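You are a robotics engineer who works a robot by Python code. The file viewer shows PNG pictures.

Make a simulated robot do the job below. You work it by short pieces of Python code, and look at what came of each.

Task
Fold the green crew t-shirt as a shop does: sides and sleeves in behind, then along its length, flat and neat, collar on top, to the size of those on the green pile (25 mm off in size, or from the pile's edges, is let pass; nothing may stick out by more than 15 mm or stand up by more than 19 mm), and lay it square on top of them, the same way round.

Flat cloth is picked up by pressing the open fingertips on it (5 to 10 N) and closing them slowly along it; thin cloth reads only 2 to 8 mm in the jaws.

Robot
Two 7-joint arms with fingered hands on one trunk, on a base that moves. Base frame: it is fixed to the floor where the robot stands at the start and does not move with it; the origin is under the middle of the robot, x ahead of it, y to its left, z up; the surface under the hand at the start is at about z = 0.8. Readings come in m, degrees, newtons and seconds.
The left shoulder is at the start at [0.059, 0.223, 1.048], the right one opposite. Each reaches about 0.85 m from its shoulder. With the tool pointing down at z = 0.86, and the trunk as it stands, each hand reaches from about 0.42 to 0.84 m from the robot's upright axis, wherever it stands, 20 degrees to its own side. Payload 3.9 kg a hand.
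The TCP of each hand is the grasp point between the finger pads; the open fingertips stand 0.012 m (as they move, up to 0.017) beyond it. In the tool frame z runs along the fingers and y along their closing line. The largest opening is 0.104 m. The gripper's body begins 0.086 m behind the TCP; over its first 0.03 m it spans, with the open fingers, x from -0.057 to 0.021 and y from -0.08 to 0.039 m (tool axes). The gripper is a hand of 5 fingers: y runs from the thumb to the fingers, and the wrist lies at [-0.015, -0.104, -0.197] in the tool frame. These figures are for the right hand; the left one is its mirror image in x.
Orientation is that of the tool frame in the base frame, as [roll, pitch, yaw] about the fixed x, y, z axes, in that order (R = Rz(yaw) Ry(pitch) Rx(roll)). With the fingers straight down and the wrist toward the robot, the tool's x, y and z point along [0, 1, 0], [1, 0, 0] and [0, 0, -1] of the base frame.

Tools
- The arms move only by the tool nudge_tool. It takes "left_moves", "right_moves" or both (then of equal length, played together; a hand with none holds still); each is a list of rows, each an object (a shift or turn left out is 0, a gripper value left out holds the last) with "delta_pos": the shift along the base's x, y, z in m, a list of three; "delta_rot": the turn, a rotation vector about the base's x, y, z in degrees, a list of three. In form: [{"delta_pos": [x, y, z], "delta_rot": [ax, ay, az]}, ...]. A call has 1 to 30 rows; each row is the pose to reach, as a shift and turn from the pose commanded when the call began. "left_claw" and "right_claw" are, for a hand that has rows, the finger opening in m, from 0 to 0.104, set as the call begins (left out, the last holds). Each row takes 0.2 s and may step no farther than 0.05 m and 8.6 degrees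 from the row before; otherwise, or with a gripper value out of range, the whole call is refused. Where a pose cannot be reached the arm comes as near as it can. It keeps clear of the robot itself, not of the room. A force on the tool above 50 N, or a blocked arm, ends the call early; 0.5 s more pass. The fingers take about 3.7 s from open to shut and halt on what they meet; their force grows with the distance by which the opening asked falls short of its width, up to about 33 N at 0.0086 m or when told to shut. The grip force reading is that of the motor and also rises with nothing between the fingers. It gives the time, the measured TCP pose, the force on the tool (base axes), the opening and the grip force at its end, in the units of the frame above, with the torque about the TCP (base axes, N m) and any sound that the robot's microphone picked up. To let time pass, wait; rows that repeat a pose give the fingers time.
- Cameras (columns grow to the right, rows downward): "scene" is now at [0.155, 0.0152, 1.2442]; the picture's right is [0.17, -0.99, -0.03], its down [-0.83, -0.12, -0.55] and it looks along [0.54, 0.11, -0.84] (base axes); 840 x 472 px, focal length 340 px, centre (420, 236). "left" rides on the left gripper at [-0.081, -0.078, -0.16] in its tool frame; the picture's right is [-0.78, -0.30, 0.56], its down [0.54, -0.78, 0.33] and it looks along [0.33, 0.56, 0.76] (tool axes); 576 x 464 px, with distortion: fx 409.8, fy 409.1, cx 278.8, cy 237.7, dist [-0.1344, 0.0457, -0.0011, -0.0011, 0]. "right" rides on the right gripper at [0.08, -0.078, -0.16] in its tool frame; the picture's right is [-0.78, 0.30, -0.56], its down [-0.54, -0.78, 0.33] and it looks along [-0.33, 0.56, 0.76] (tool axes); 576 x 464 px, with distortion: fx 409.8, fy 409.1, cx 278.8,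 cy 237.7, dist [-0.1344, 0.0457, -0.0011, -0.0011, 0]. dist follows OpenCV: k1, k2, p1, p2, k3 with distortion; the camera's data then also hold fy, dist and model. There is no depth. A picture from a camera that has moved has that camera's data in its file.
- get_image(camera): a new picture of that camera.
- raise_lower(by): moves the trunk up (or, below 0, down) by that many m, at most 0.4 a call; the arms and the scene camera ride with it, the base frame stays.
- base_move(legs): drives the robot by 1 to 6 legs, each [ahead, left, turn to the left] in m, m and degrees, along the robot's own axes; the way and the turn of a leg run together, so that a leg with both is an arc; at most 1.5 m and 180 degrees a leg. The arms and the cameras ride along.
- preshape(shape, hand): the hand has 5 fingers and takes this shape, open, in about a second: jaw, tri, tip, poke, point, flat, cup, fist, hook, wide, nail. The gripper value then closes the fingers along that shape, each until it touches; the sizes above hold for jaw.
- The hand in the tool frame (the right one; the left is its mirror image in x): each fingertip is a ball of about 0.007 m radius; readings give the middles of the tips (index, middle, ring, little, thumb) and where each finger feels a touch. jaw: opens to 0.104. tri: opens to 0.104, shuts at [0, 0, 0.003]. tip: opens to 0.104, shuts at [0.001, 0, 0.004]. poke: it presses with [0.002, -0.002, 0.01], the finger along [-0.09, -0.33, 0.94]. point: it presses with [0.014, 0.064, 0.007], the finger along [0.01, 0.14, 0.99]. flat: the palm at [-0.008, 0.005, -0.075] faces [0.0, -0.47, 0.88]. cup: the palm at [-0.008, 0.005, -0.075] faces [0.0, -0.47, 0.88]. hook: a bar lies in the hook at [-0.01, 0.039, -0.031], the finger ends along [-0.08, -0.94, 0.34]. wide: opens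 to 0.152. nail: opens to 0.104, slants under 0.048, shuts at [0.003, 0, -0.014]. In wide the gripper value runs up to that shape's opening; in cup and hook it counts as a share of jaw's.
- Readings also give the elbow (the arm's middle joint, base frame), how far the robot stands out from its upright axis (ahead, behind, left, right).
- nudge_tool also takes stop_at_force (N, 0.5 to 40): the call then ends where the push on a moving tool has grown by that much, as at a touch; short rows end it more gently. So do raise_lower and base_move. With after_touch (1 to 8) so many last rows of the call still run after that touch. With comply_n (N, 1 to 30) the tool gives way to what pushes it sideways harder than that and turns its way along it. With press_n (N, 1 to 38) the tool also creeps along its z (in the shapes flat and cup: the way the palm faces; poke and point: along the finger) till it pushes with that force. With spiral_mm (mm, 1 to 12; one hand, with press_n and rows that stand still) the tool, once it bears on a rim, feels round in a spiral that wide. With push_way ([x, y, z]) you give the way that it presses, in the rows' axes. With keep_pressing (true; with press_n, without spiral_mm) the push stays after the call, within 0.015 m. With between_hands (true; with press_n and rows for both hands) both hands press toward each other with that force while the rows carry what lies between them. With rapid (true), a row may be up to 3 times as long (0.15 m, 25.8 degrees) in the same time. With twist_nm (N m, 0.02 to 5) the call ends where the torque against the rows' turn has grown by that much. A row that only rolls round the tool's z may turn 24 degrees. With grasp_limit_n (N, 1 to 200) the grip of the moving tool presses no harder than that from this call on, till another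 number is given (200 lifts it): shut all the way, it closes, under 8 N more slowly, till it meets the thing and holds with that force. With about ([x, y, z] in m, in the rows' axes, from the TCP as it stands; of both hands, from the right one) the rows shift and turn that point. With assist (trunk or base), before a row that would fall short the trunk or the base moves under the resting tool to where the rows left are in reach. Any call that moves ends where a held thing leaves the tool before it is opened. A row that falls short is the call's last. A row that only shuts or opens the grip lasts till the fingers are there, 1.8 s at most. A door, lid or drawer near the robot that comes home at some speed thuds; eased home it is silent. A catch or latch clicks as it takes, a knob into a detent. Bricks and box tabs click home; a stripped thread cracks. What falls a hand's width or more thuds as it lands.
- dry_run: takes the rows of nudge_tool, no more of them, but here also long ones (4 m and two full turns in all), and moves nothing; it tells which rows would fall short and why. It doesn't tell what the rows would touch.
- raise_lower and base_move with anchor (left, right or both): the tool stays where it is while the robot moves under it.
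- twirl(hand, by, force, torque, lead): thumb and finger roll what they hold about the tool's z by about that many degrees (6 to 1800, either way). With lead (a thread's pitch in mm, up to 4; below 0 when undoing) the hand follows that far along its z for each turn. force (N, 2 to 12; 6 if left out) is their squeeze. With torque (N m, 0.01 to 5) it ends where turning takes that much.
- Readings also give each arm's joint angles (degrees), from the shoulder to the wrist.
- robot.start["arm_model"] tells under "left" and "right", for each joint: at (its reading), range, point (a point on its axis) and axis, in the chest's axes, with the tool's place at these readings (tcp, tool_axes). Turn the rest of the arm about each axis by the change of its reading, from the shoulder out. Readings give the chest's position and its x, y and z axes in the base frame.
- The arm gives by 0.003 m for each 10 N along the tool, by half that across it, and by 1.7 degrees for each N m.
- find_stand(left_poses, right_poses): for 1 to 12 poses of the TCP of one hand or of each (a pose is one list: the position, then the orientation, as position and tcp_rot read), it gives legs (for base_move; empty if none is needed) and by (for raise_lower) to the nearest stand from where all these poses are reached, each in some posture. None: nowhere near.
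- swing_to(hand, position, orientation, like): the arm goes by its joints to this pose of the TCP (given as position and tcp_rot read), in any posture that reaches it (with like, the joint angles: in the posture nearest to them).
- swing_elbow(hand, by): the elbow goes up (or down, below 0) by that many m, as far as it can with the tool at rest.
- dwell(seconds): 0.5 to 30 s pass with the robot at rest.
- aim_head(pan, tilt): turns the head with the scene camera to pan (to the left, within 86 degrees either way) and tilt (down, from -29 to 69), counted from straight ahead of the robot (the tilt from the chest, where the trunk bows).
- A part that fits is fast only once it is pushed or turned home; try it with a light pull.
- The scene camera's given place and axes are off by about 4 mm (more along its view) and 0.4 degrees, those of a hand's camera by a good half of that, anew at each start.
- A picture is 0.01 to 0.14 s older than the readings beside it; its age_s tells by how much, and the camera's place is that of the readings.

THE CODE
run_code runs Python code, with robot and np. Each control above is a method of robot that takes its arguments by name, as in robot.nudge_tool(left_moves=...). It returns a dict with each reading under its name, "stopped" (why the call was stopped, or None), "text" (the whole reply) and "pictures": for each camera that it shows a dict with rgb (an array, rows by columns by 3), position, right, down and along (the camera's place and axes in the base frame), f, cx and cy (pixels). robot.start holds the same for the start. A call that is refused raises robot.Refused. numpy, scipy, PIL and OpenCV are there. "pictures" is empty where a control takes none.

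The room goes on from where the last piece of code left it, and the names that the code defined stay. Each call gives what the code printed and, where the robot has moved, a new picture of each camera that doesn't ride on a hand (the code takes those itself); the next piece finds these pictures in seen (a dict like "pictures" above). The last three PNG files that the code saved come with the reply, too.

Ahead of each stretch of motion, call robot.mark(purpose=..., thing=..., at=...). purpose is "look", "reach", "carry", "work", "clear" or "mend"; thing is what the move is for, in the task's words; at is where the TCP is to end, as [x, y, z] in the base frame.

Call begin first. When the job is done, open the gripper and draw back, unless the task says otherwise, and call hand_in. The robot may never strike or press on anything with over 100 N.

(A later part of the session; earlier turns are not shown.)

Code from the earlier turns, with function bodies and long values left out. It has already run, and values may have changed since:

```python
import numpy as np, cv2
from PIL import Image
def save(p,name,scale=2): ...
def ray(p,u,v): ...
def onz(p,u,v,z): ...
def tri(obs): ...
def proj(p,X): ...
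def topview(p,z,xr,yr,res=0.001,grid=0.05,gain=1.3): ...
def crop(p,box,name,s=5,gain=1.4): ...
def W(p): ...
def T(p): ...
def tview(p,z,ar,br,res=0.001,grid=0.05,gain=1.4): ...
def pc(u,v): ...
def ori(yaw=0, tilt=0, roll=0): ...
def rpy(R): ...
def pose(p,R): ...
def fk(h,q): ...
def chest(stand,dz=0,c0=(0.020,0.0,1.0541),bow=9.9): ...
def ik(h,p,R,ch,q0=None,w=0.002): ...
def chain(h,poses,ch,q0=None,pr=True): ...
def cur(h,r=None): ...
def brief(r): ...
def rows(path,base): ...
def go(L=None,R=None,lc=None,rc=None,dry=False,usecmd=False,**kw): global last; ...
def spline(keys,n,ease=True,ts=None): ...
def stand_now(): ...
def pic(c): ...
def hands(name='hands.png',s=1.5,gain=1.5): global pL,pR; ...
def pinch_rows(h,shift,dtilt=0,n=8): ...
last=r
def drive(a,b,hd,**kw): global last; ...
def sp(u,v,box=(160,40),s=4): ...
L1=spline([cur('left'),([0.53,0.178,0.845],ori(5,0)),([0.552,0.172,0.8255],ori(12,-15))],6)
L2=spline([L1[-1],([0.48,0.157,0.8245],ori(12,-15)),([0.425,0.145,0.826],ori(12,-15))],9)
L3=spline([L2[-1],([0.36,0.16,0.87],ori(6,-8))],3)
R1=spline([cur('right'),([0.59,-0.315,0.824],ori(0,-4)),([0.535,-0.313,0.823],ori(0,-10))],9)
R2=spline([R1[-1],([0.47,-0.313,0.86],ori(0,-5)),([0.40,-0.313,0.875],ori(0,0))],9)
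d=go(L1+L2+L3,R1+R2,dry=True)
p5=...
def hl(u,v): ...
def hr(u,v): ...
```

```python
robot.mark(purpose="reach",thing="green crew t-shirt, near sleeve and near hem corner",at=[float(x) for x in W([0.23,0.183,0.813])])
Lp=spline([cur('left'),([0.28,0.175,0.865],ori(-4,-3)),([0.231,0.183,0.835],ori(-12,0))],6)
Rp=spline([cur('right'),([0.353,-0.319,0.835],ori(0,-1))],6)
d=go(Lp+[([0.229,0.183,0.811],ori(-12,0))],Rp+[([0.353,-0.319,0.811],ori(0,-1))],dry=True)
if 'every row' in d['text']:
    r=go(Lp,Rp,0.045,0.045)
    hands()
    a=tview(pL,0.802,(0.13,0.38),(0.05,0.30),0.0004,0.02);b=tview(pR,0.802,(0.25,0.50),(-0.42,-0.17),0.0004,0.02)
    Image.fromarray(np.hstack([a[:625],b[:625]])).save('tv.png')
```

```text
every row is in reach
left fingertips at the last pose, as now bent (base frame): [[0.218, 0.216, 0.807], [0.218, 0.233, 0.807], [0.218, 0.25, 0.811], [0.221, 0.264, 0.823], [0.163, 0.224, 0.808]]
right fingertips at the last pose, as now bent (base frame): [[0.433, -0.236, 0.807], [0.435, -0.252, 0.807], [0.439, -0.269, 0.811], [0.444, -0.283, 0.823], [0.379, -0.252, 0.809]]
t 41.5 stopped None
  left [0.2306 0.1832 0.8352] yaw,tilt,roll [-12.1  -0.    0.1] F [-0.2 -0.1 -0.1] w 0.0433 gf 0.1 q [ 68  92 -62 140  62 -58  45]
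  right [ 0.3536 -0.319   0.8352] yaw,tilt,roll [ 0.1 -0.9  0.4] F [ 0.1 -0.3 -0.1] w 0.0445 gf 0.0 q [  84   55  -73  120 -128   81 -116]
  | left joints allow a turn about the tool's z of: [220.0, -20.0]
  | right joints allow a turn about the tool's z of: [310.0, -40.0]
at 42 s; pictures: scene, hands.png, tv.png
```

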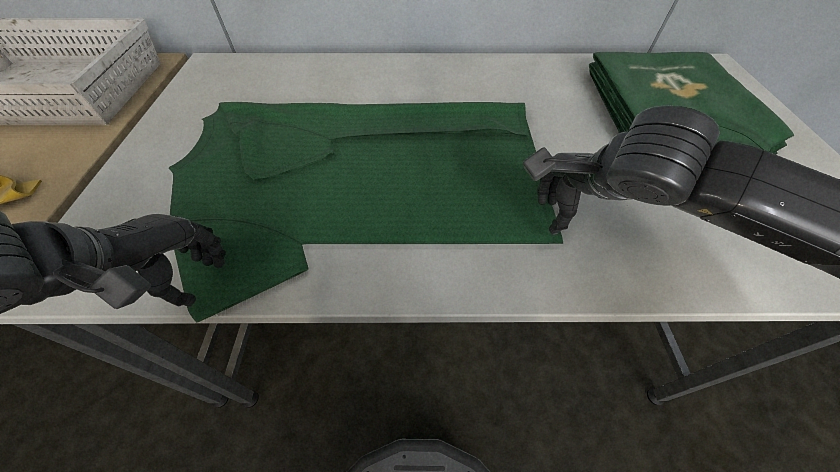

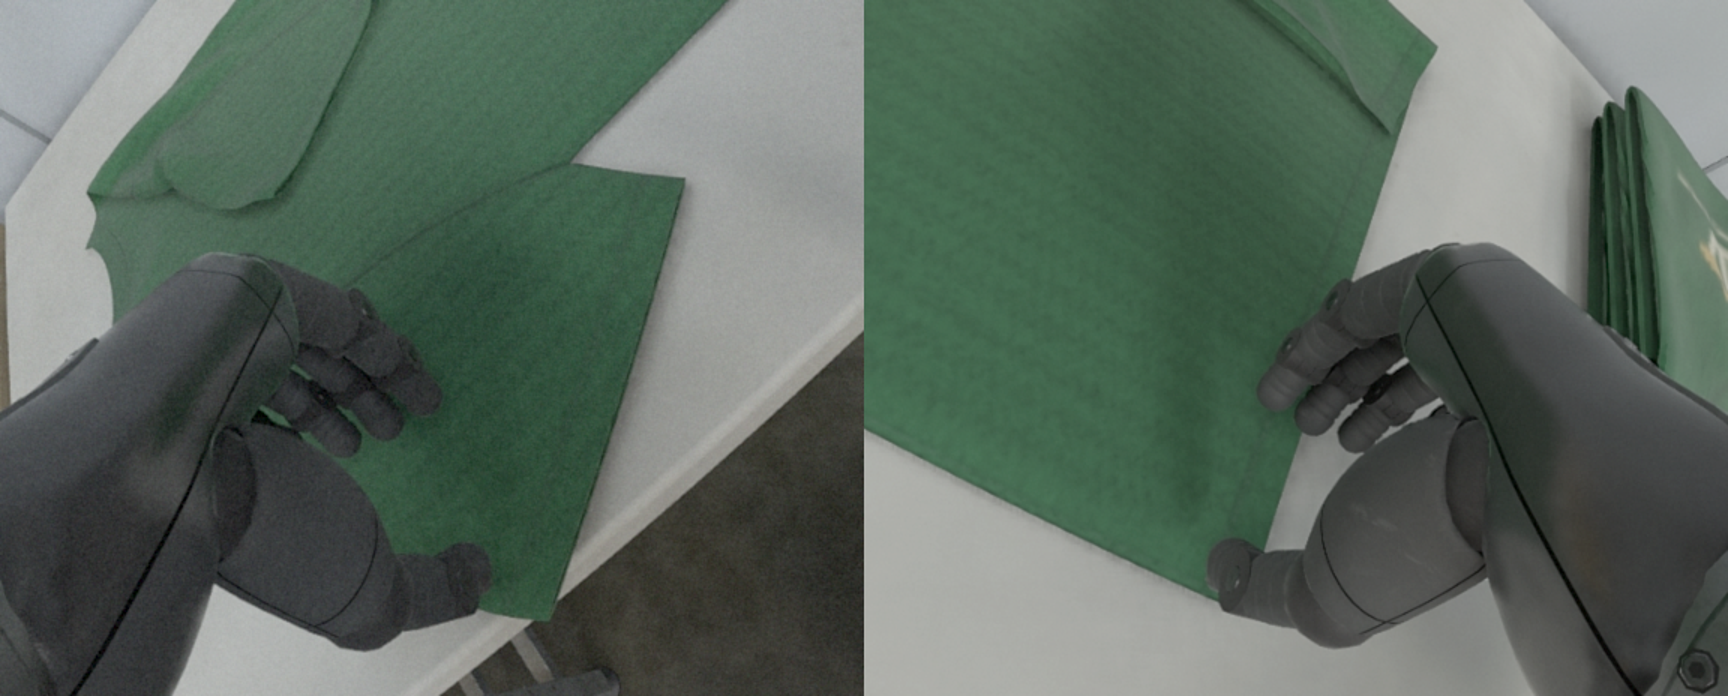

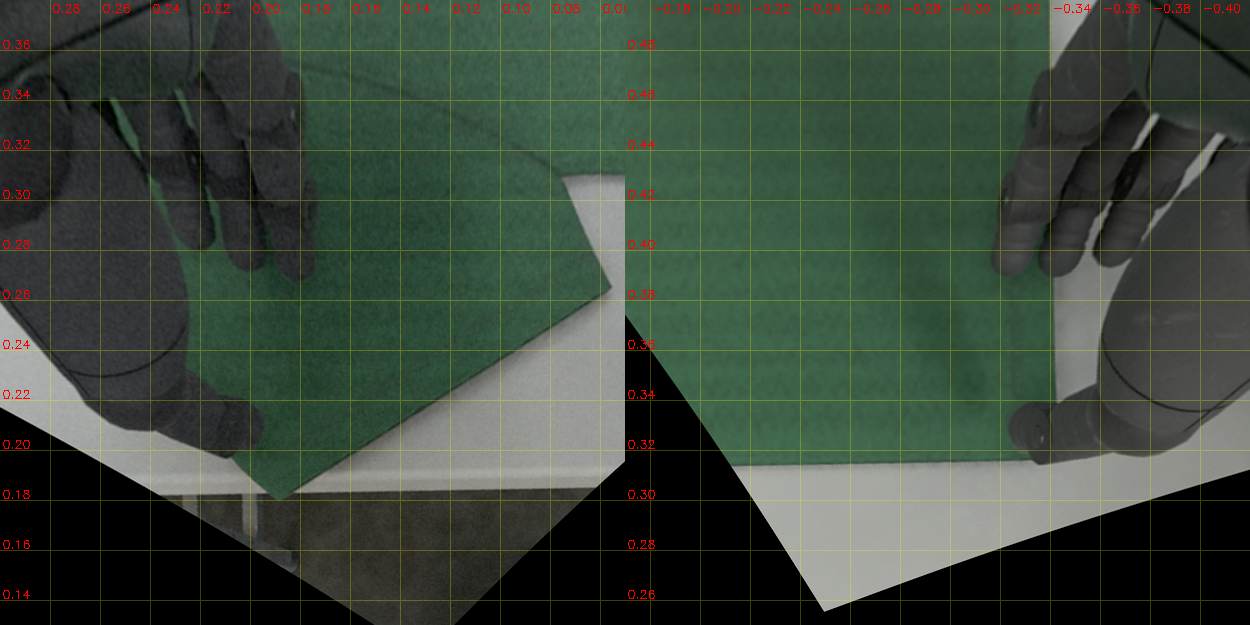

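```python
pl,Rl=cur('left');pr,Rr=cur('right')
dz=[0.005,0.010]+[0.010]*5
r=go([(pl-[0,0,z],Rl) for z in dz],[(pr-[0,0,z],Rr) for z in dz],press_n=7)
print(r['left_moment'],r['right_moment'])
```

```text
t 43.5 stopped None
  left [0.2312 0.1828 0.8128] yaw,tilt,roll [-12.    0.3   0.1] F [0.1 0.3 8.5] w 0.0449 gf 0.0 q [ 65  91 -64 140  56 -55  47]
  right [ 0.3531 -0.3187  0.8127] yaw,tilt,roll [ 0.2 -0.2  0.4] F [-0.2 -0.3  7.6] w 0.0445 gf 0.1 q [  81   55  -75  120 -132   78 -115]
  | left joints allow a turn about the tool's z of: [220.0, -20.0]
  | right joints allow a turn about the tool's z of: [310.0, -40.0]
[-0.02, 0.02, -0.01] [0.09, -0.26, 0.03]
at 43 s; pictures: scene
```

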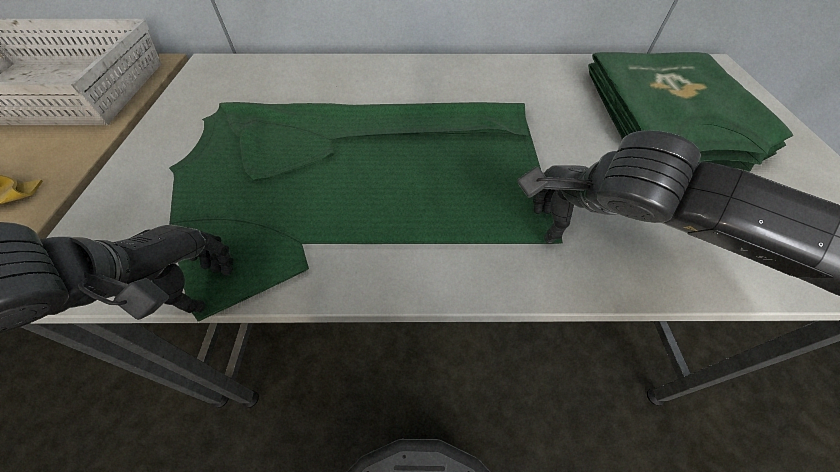

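```python
robot.mark(purpose="work",thing="green crew t-shirt, pinch near sleeve and hem corner",at=[float(x) for x in W([0.252,0.178,0.813])])
r=go(pinch_rows('left',0.021*T(cur('left')[1][:,1]),0.2,9),pinch_rows('right',[0.021,0,0],1.3,9),0.0,0.0,press_n=7)
print(r['left_fingertips'],r['right_fingertips'],r['left_moment'],r['right_moment'])
hands()
```

```text
t 45.8 stopped None
  left [0.2516 0.1786 0.8135] yaw,tilt,roll [-12.    0.5   0.1] F [-0.7 -1.1  6.7] w 0.0 gf 33.4 q [ 65  87 -63 136  57 -58  46]
  right [ 0.3736 -0.3186  0.8125] yaw,tilt,roll [0.1 0.2 0.5] F [-0.9 -0.1  6.4] w 0.0 gf 33.3 q [  82   53  -75  116 -132   77 -116]
  | left joints allow a turn about the tool's z of: [220.0, -110.0]
  | right joints allow a turn about the tool's z of: [310.0, -40.0]
[[-0.0041, 0.0045, 0.0042], [0.0106, 0.0031, 0.0048], [0.0274, 0.0005, 0.0003], [0.0424, 0.0025, -0.0121], [0.0006, -0.0096, 0.0046]] [[0.0067, 0.0018, 0.0045], [-0.0108, 0.0026, 0.0039], [-0.0277, 0.0004, 0.0], [-0.0431, 0.0021, -0.012], [0.0005, -0.0137, 0.003]] [-0.04, 0.02, 0.0] [-0.02, 0.01, 0.01]
at 46 s; pictures: scene, hands.png
```

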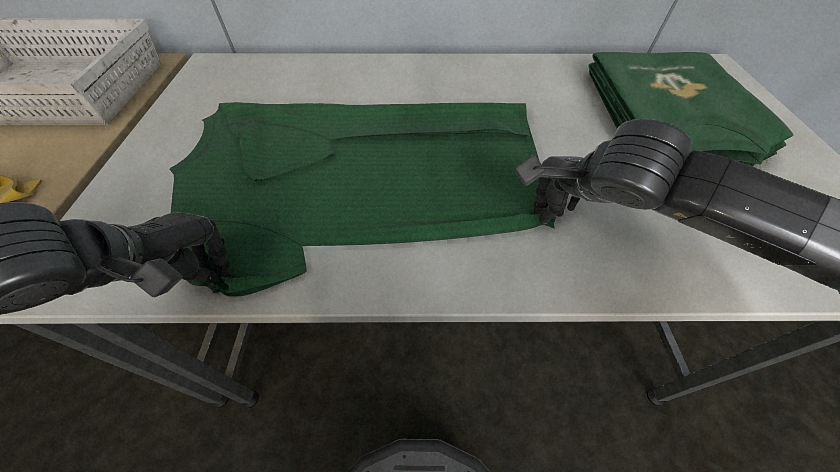

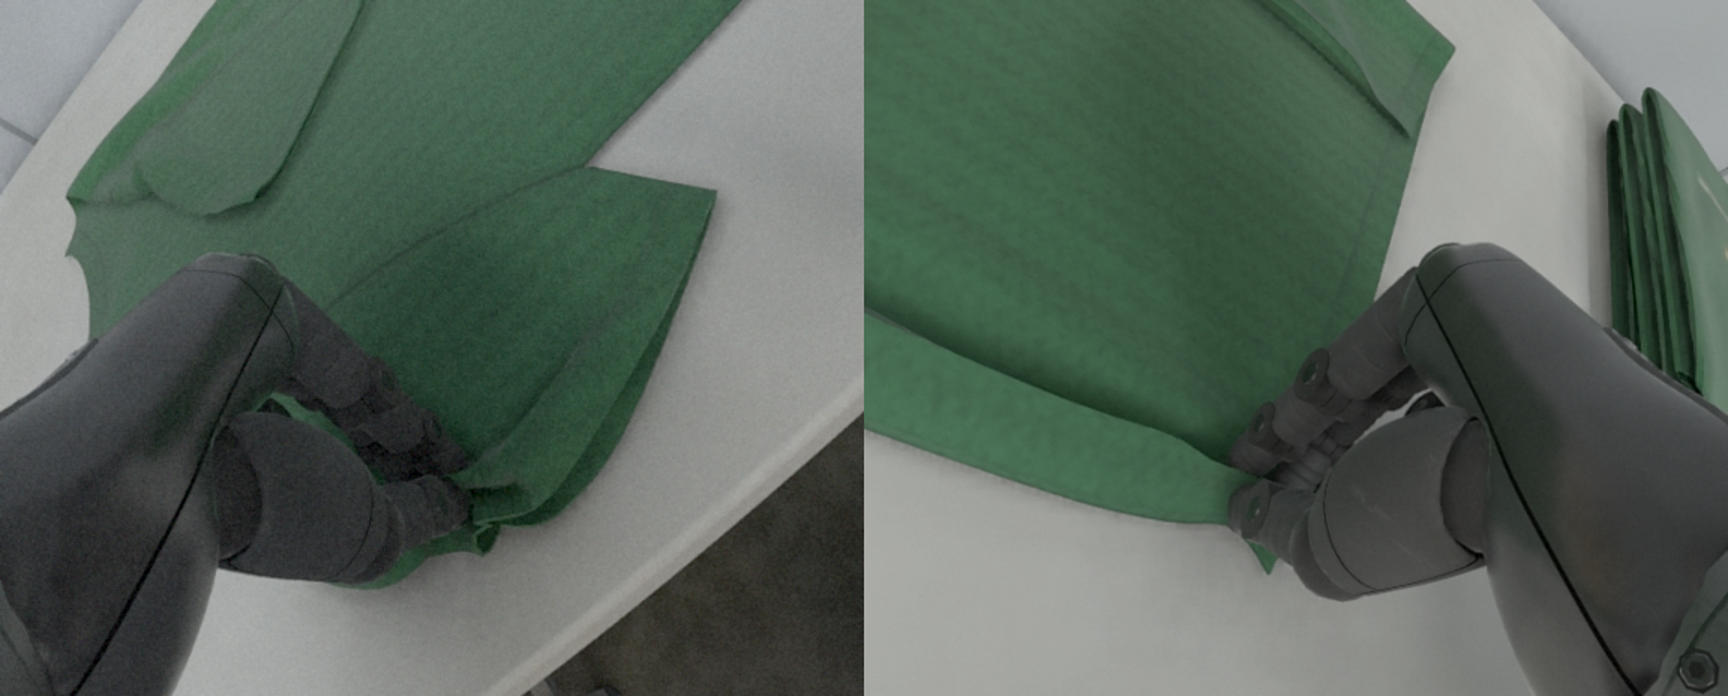

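```python
robot.mark(purpose="work",thing="green crew t-shirt, fold near side and sleeve in",at=[float(x) for x in W([0.548,0.183,0.84])])
Lp=spline([cur('left'),([0.285,0.18,0.868],ori(-9,-4)),([0.35,0.182,0.933],ori(-4,-9)),([0.405,0.183,0.978],ori(0,-14))],9)
Rp=spline([cur('right'),([0.379,-0.32,0.832],ori(0,-4)),([0.396,-0.322,0.852],ori(0,-9)),([0.413,-0.324,0.866],ori(0,-14))],9)
ch=chest((0.0,-0.10,0))
chain('left',[Lp[-1],([0.48,0.183,0.91],ori(4,-28)),([0.548,0.183,0.84],ori(8,-38)),([0.55,0.17,0.825],ori(15,12)),([0.69,0.14,0.825],ori(-15,12))],ch,last['left_joint angles'])
chain('right',[Rp[-1],([0.446,-0.324,0.836],ori(0,-38)),([0.50,-0.315,0.825],ori(0,10)),([0.56,-0.315,0.825],ori(0,10))],ch,last['right_joint angles'])
d=go(Lp,Rp,dry=True)
if 'every row' in d['text']:
    r=go(Lp,Rp)
    hands()
```

```text
left [0.405 0.183 0.978] err 0.0mm 0.0deg [  96   67  -55  123   87 -104   52] elbow [0.2  0.42 1.05]
left [0.48  0.183 0.91 ] err 0.0mm 0.0deg [  92   55  -63  100   82 -104   46] elbow [0.26 0.38 1.03]
left [0.548 0.183 0.84 ] err 0.0mm 0.0deg [  89   42  -69   72   79 -101   36] elbow [0.31 0.33 1.01]
left [0.55  0.17  0.825] err 0.0mm 0.0deg [ 72  58 -67 119  31 -81  74] elbow [0.23 0.39 0.97]
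left [0.69  0.14  0.825] err 0.0mm 0.0deg [ 78  44 -64  81  56 -51  22] elbow [0.29 0.34 0.96]
right [ 0.413 -0.324  0.866] err 0.0mm 0.0deg [  89   62  -69  130 -108   92 -115] elbow [ 0.23 -0.6   1.02]
right [ 0.446 -0.324  0.836] err 0.0mm 0.0deg [  88   49  -72  102  -95  101 -129] elbow [ 0.28 -0.56  1.  ]
right [ 0.5   -0.315  0.825] err 0.0mm 0.0deg [  75   60  -72  129 -145   77 -110] elbow [ 0.22 -0.6   0.98]
right [ 0.56  -0.315  0.825] err 0.0mm 0.0deg [  78   54  -72  116 -143   72 -116] elbow [ 0.25 -0.58  0.97]
every row is in reach
left fingertips at the last pose, as now bent (base frame): [[0.366, 0.25, 0.969], [0.364, 0.265, 0.969], [0.358, 0.283, 0.974], [0.36, 0.299, 0.985], [0.355, 0.254, 0.972]]
right fingertips at the last pose, as now bent (base frame): [[0.467, -0.235, 0.857], [0.471, -0.251, 0.858], [0.472, -0.268, 0.862], [0.479, -0.282, 0.873], [0.454, -0.243, 0.862]]
t 48.5 stopped None
  left [0.4053 0.1827 0.974 ] yaw,tilt,roll [ -0.2 -14.3   0. ] F [-0.2 -0.5 -0.4] w 0.0 gf 33.0 q [  96   50  -57   89   72 -101   33]
  right [ 0.4132 -0.3243  0.8625] yaw,tilt,roll [ -0.2 -14.   -0.2] F [-0.3 -0.1 -0.5] w 0.0 gf 33.2 q [  91   43  -72   95 -113   88 -131]
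  | left joints allow a turn about the tool's z of: [90.0, -110.0]
  | right joints allow a turn about the tool's z of: [120.0, -30.0]
at 49 s; pictures: scene, hands.png
```

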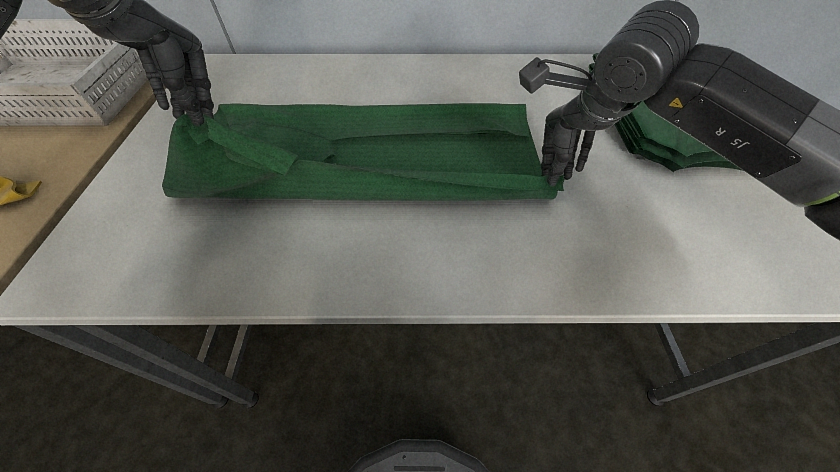

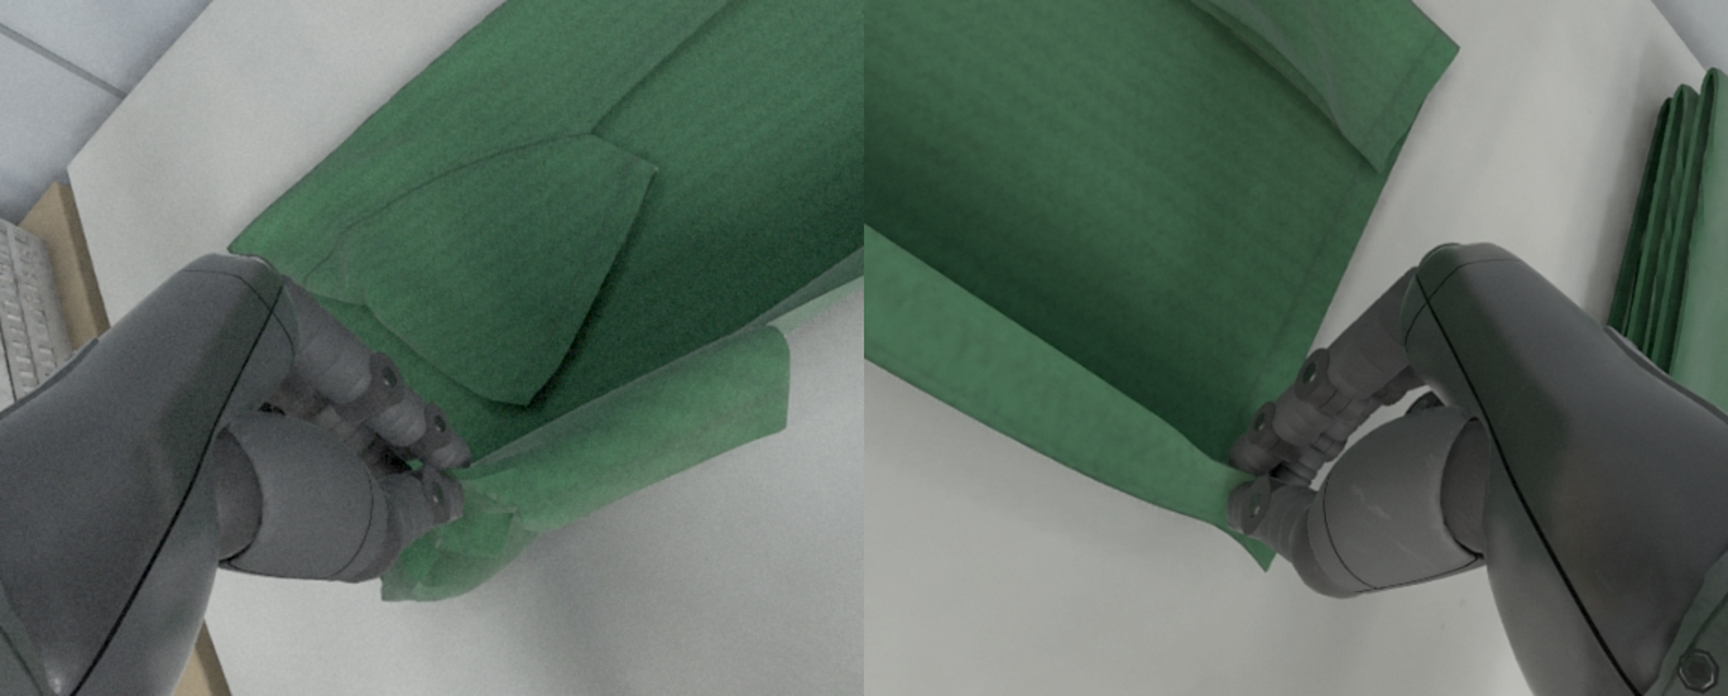

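```python
p6=pic('scene')
for u,v in [(168,197),(250,198),(400,200),(555,198)]: print('near',T(onz(p6,u,v,0.808)))
r=drive(-0.01,-0.115,0,anchor='both')
Lp=spline([cur('left'),([0.47,0.183,0.915],ori(3,-26)),([0.53,0.183,0.855],ori(7,-38))],9)
Rp=spline([cur('right'),([0.427,-0.324,0.853],ori(0,-26)),([0.44,-0.325,0.840],ori(0,-38))],9)
d=go(Lp,Rp,dry=True)
if 'every row' in d['text']:
    r=go(Lp,Rp)
    hands()
    p6=pic('scene');Image.fromarray(tview(p6,0.808,(0.3,0.8),(-0.45,0.45),0.0006,0.05,1.8)).save('tv.png')
```

```text
near [0.413  0.3225 0.808 ]
near [0.4103 0.1785 0.808 ]
near [ 0.4049 -0.0833  0.808 ]
near [ 0.409  -0.3536  0.808 ]
leg [0.14868660545096746, 0.001482810923550359, 0.20000000000000107]
t 52.8 stopped None
  left [0.4035 0.1831 0.9744] yaw,tilt,roll [ -0.  -14.1  -0. ] F [-0.  -0.2 -0.3] w 0.0 gf 33.2 q [  92   68  -50  122   86 -105   49]
  right [ 0.4118 -0.3242  0.8626] yaw,tilt,roll [ -0.1 -13.9  -0.2] F [-0.2 -0.2 -0.2] w 0.0 gf 32.9 q [  88   59  -69  129 -110   94 -113]
stand (np.float64(-0.006426751444255079), np.float64(-0.11747658007396097), 0.0)
every row is in reach
left fingertips at the last pose, as now bent (base frame): [[0.489, 0.272, 0.848], [0.482, 0.29, 0.85], [0.478, 0.306, 0.855], [0.482, 0.323, 0.863], [0.48, 0.277, 0.856]]
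right fingertips at the last pose, as now bent (base frame): [[0.492, -0.23, 0.834], [0.496, -0.245, 0.834], [0.499, -0.264, 0.839], [0.51, -0.277, 0.848], [0.483, -0.238, 0.844]]
t 55.3 stopped None
  left [0.5306 0.1829 0.8545] yaw,tilt,roll [  7.1 -37.9   0. ] F [-0.7  0.  -0.2] w 0.0 gf 32.5 q [  87   44  -62   76   76 -106   35]
  right [ 0.4402 -0.3247  0.8396] yaw,tilt,roll [ -0.1 -38.1   0.1] F [-0.8 -0.  -1.2] w 0.0 gf 32.4 q [  88   47  -72  102  -95  102 -126]
  | left joints allow a turn about the tool's z of: [80.0, -90.0]
  | right joints allow a turn about the tool's z of: [110.0, -40.0]
at 56 s; pictures: scene, hands.png, tv.png
```

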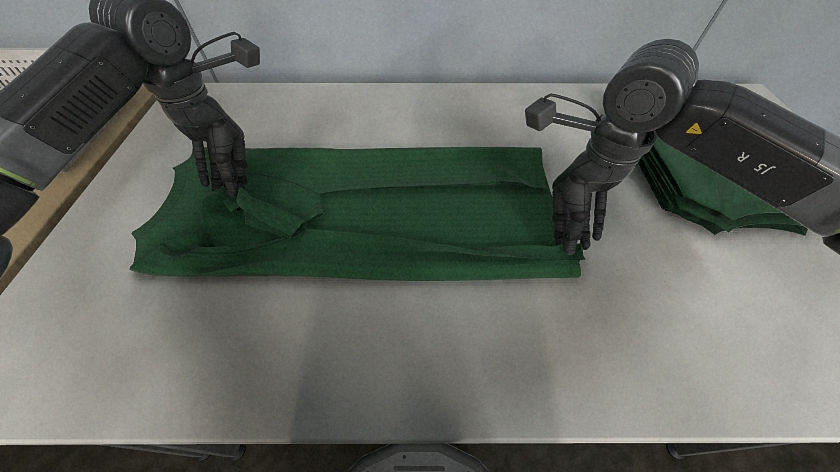

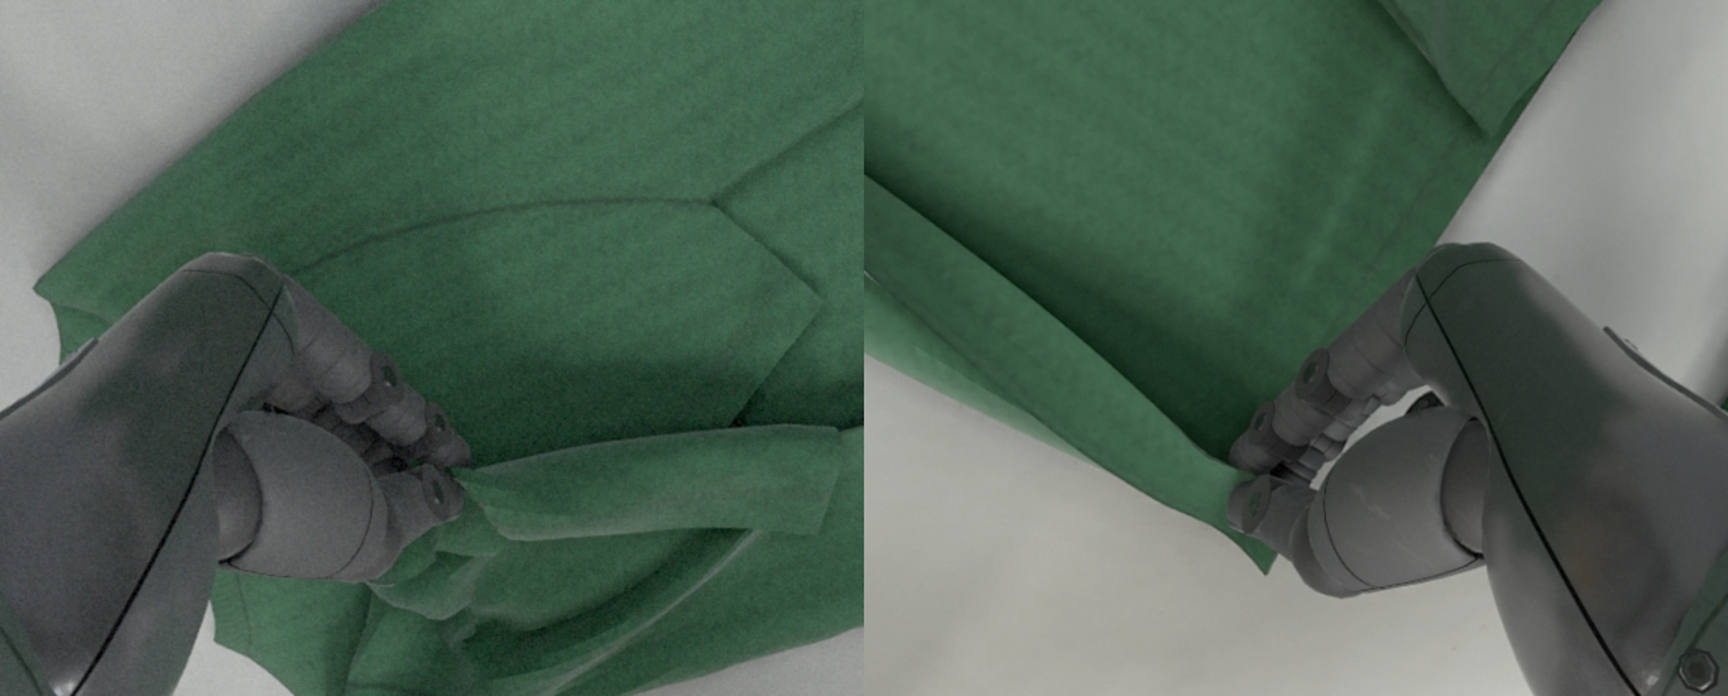

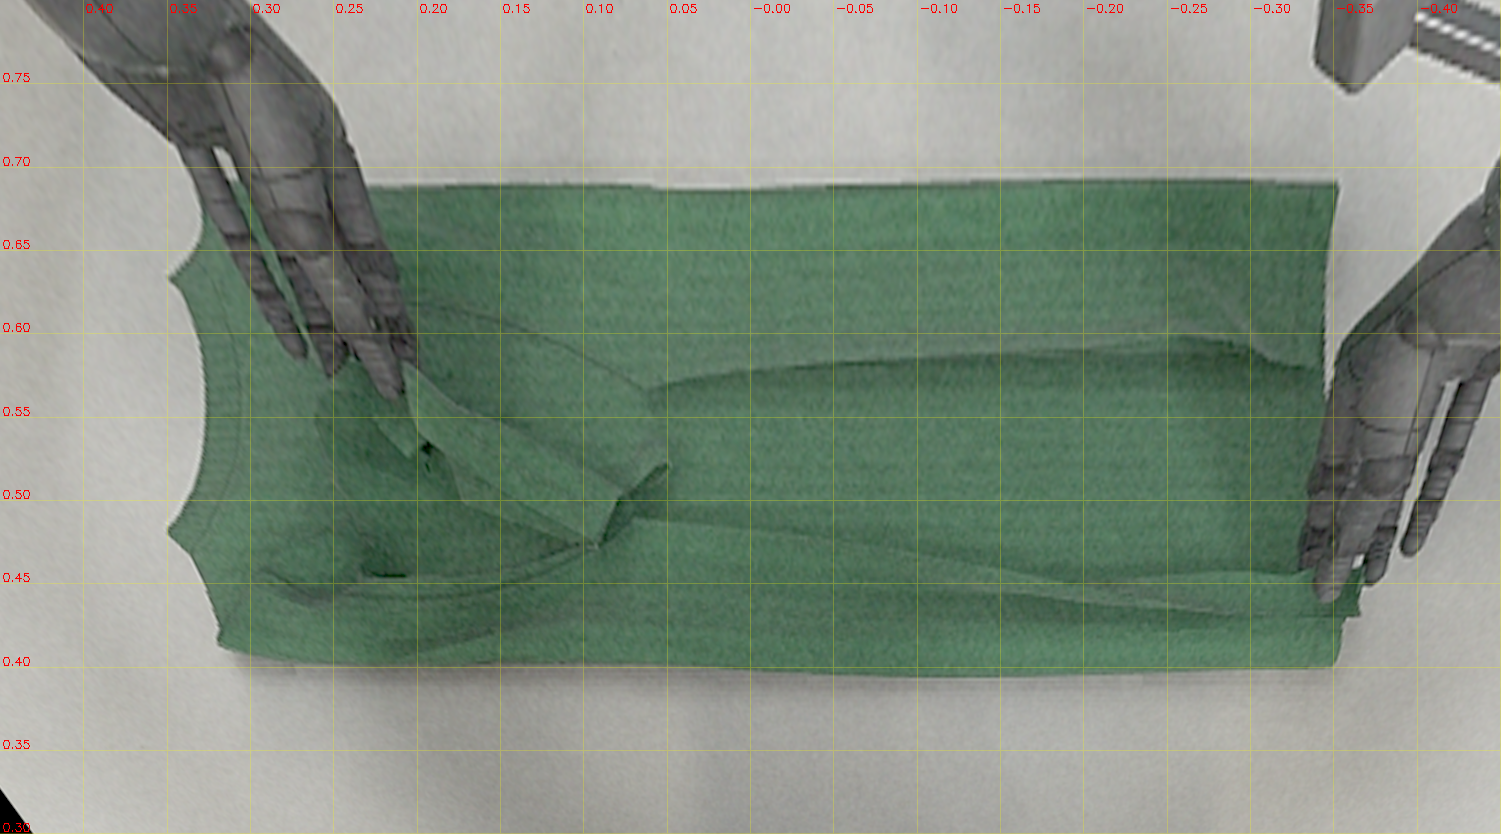

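```python
Lp=spline([cur('left'),([0.563,0.182,0.843],ori(9,-42))],4)
Rp=spline([cur('right'),([0.468,-0.325,0.836],ori(0,-42))],4)
d=go(Lp,Rp,dry=True)
if 'every row' in d['text']:
    r=go(Lp,Rp)
    hands()
    p6=pic('scene');Image.fromarray(tview(p6,0.808,(0.3,0.8),(-0.45,0.45),0.0006,0.05,1.8)).save('tv.png')
```

```text
every row is in reach
left fingertips at the last pose, as now bent (base frame): [[0.52, 0.278, 0.837], [0.513, 0.295, 0.839], [0.509, 0.311, 0.843], [0.513, 0.328, 0.851], [0.513, 0.282, 0.844]]
right fingertips at the last pose, as now bent (base frame): [[0.519, -0.226, 0.831], [0.523, -0.24, 0.83], [0.526, -0.259, 0.836], [0.538, -0.272, 0.844], [0.511, -0.233, 0.841]]
t 56.8 stopped None
  left [0.5627 0.1814 0.8433] yaw,tilt,roll [  8.6 -42.2  -0.1] F [-0.8  0.1 -0.1] w 0.0 gf 32.8 q [  89   36  -64   59   75 -106   28]
  right [ 0.468  -0.3254  0.8361] yaw,tilt,roll [ -0.3 -41.8  -0.5] F [-0.7 -0.4 -1.6] w 0.0 gf 32.3 q [  89   42  -73   92  -95  103 -132]
  | left joints allow a turn about the tool's z of: [60.0, -70.0]
  | right joints allow a turn about the tool's z of: [100.0, -40.0]
at 57 s; pictures: scene, hands.png, tv.png
```

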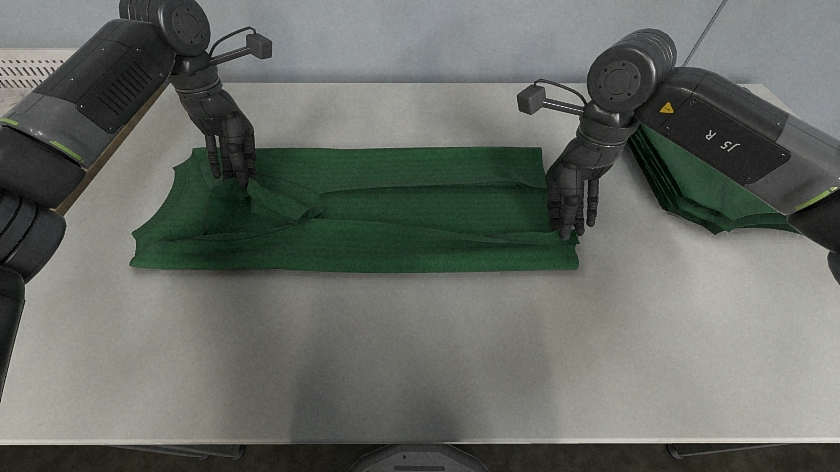

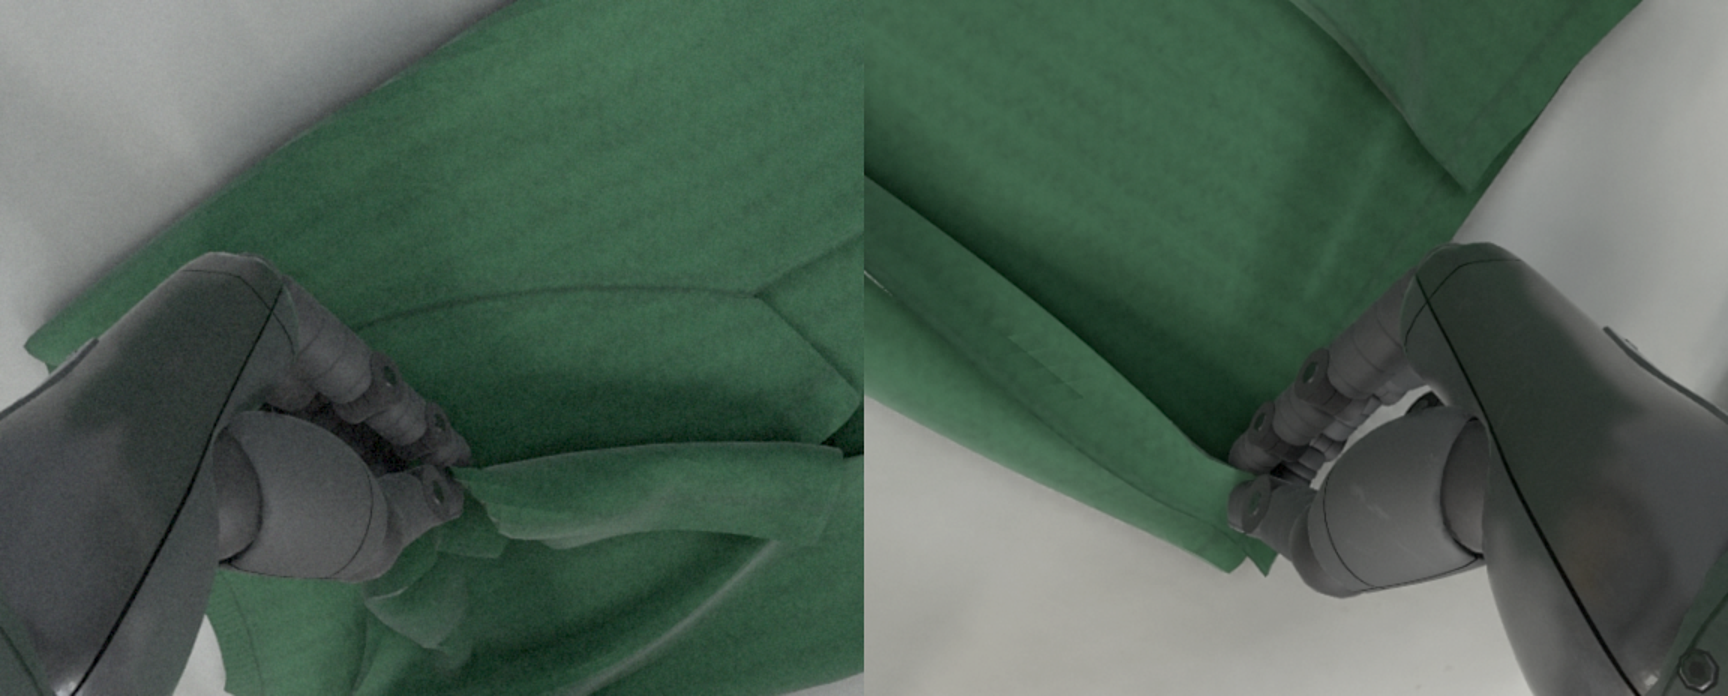

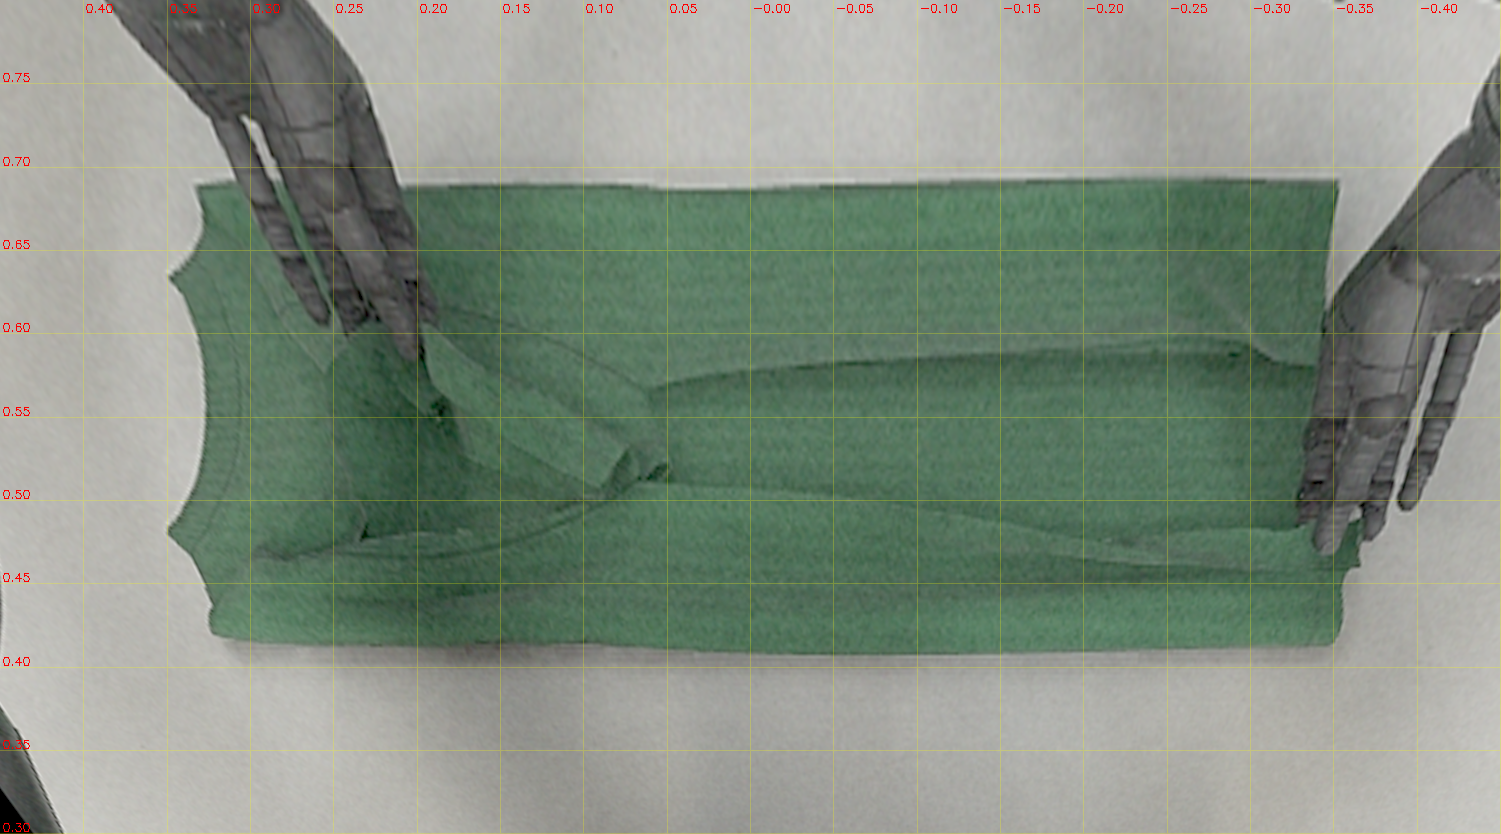

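```python
robot.mark(purpose="clear",thing="green crew t-shirt, let the near flap go",at=[float(x) for x in W([0.585,0.178,0.838])])
Lp=spline([cur('left'),([0.585,0.178,0.838],ori(0,-14))],7)
Rp=spline([cur('right'),([0.497,-0.322,0.830],ori(0,-10))],7)
r=go(Lp,Rp,0.04,0.04)
hands()
p6=pic('scene');Image.fromarray(tview(p6,0.808,(0.3,0.8),(-0.45,0.45),0.0006,0.05,1.8)).save('tv.png')
```

```text
t 59.1 stopped None
  left [0.5849 0.1785 0.8376] yaw,tilt,roll [ -0.  -14.1  -0.1] F [-0.1  0.3  0. ] w 0.0413 gf 0.0 q [ 83  49 -62  87  65 -84  33]
  right [ 0.4972 -0.3221  0.8301] yaw,tilt,roll [  0.2 -10.2   0.1] F [-0.3 -0.5 -0.8] w 0.0421 gf 0.0 q [  85   52  -72  114 -119   85 -121]
  | left joints allow a turn about the tool's z of: [90.0, -120.0]
  | right joints allow a turn about the tool's z of: [310.0, -40.0]
at 59 s; pictures: scene, hands.png, tv.png
```

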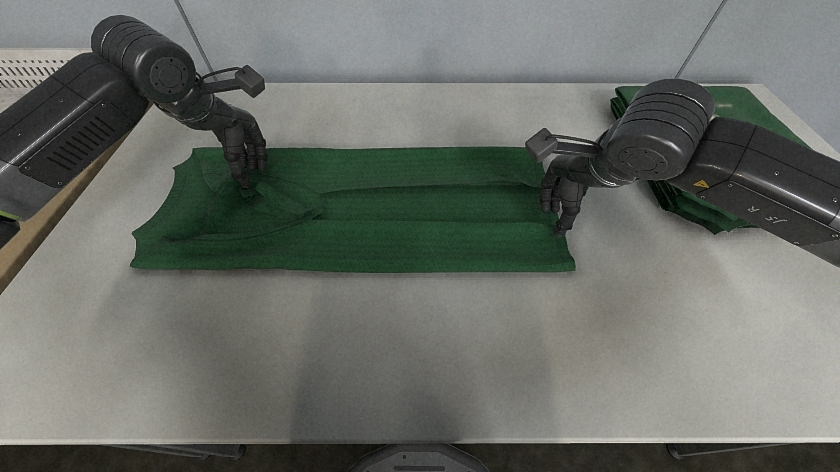

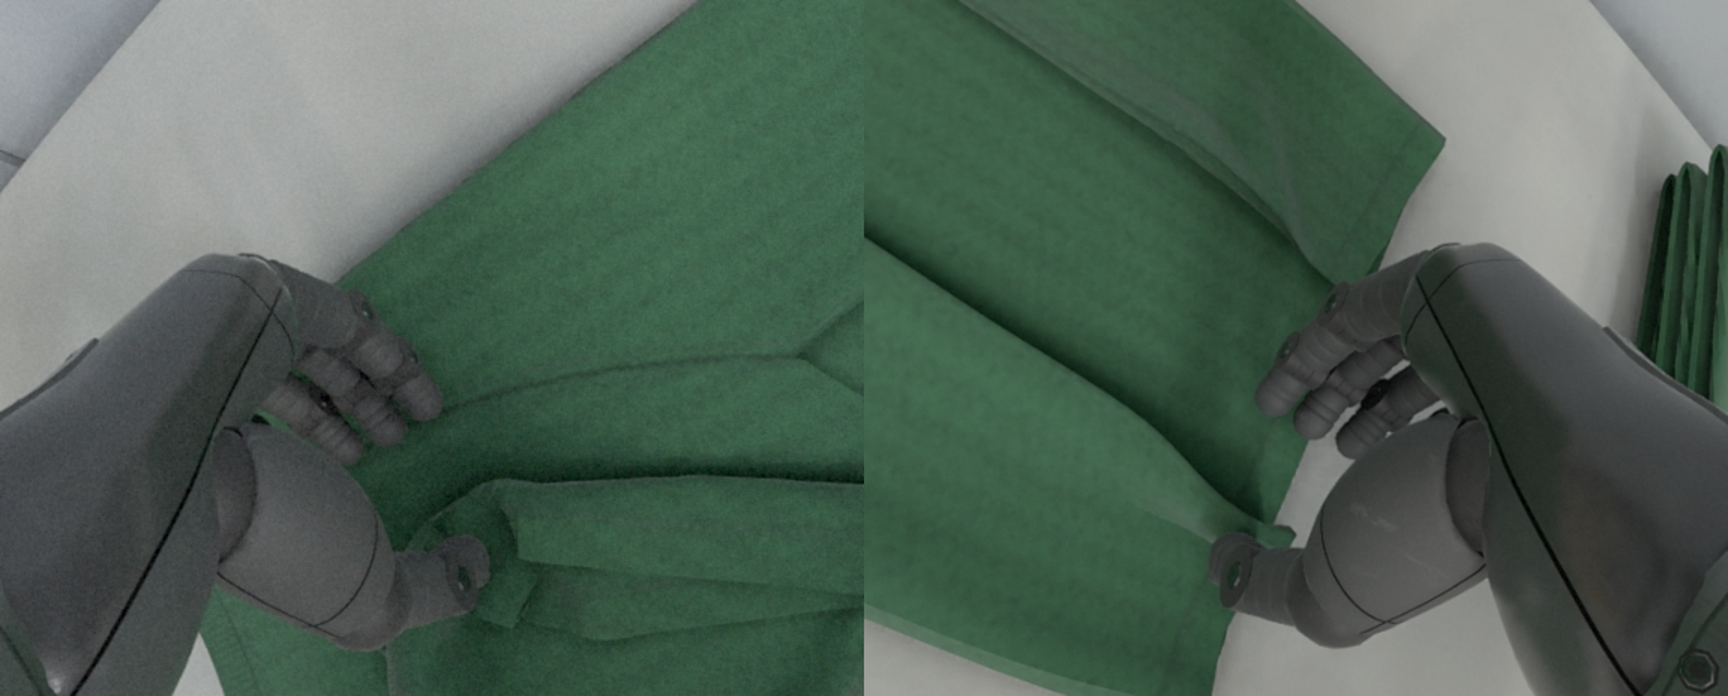

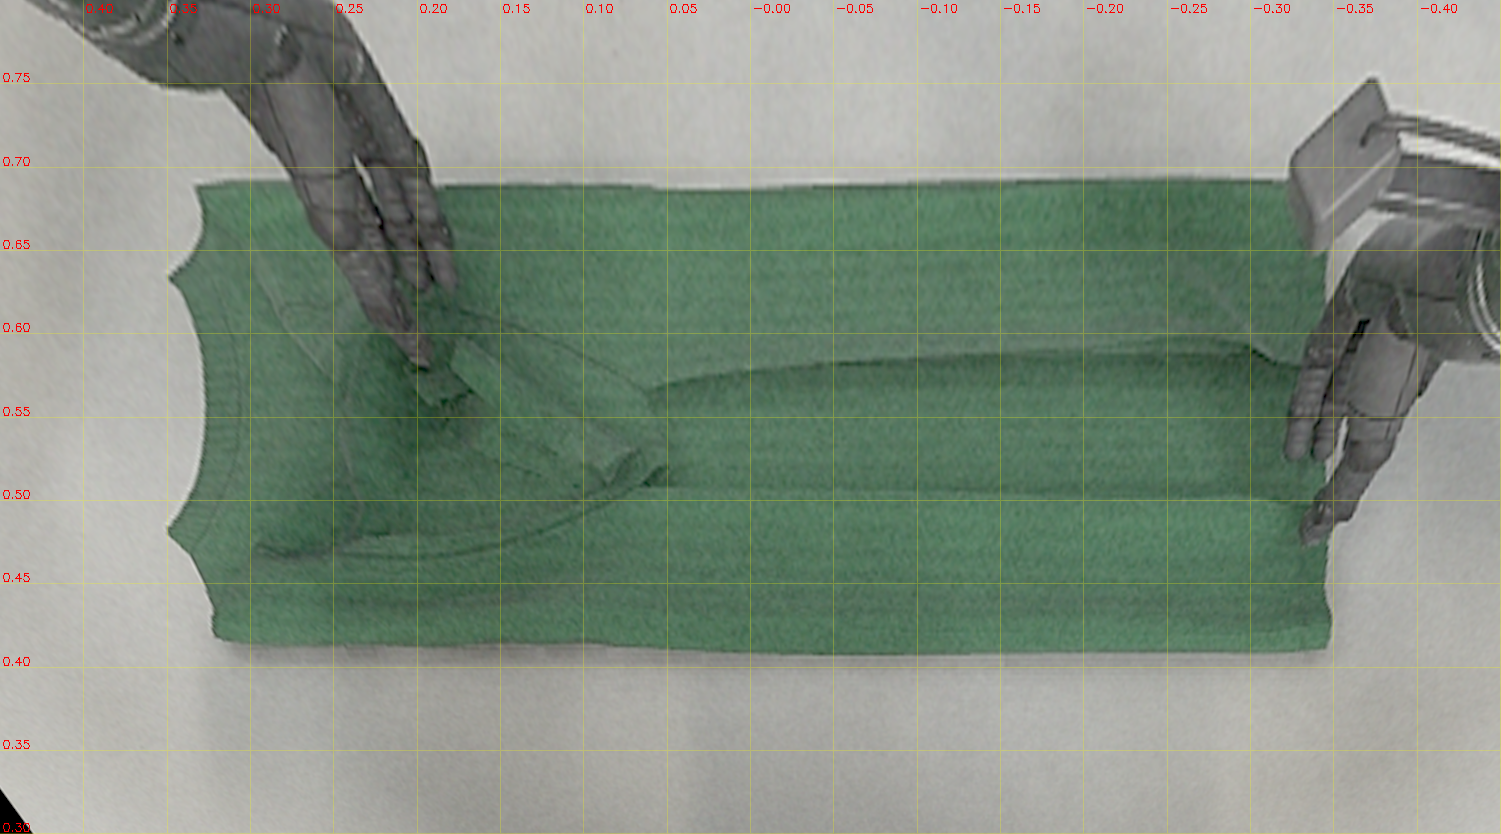

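```python
crop(p6,(120,140,340,285),'c1.png',7,2.2)
crop(pL,(120,260,576,464),'c2.png',3,2.4)
crop(pR,(130,270,330,464),'c3.png',5,2.2)
for n,l_ in {'edge1':(600,640),'edge1b':(860,610),'edge2':(520,560),'edge2b':(860,592),'roll':(500,480),'roll2':(860,483),'tip':(515,627)}.items(): print(n,T(onz(pL,*hl(*l_),0.815)))
```

```text
edge1 [0.5155 0.1619 0.815 ]
edge1b [0.4946 0.0929 0.815 ]
edge2 [0.548  0.1735 0.815 ]
edge2b [0.4986 0.0904 0.815 ]
roll [0.574 0.167 0.815]
roll2 [0.5234 0.075  0.815 ]
tip [0.5296 0.1857 0.815 ]
at 59 s; pictures: c1.png, c2.png, c3.png
```

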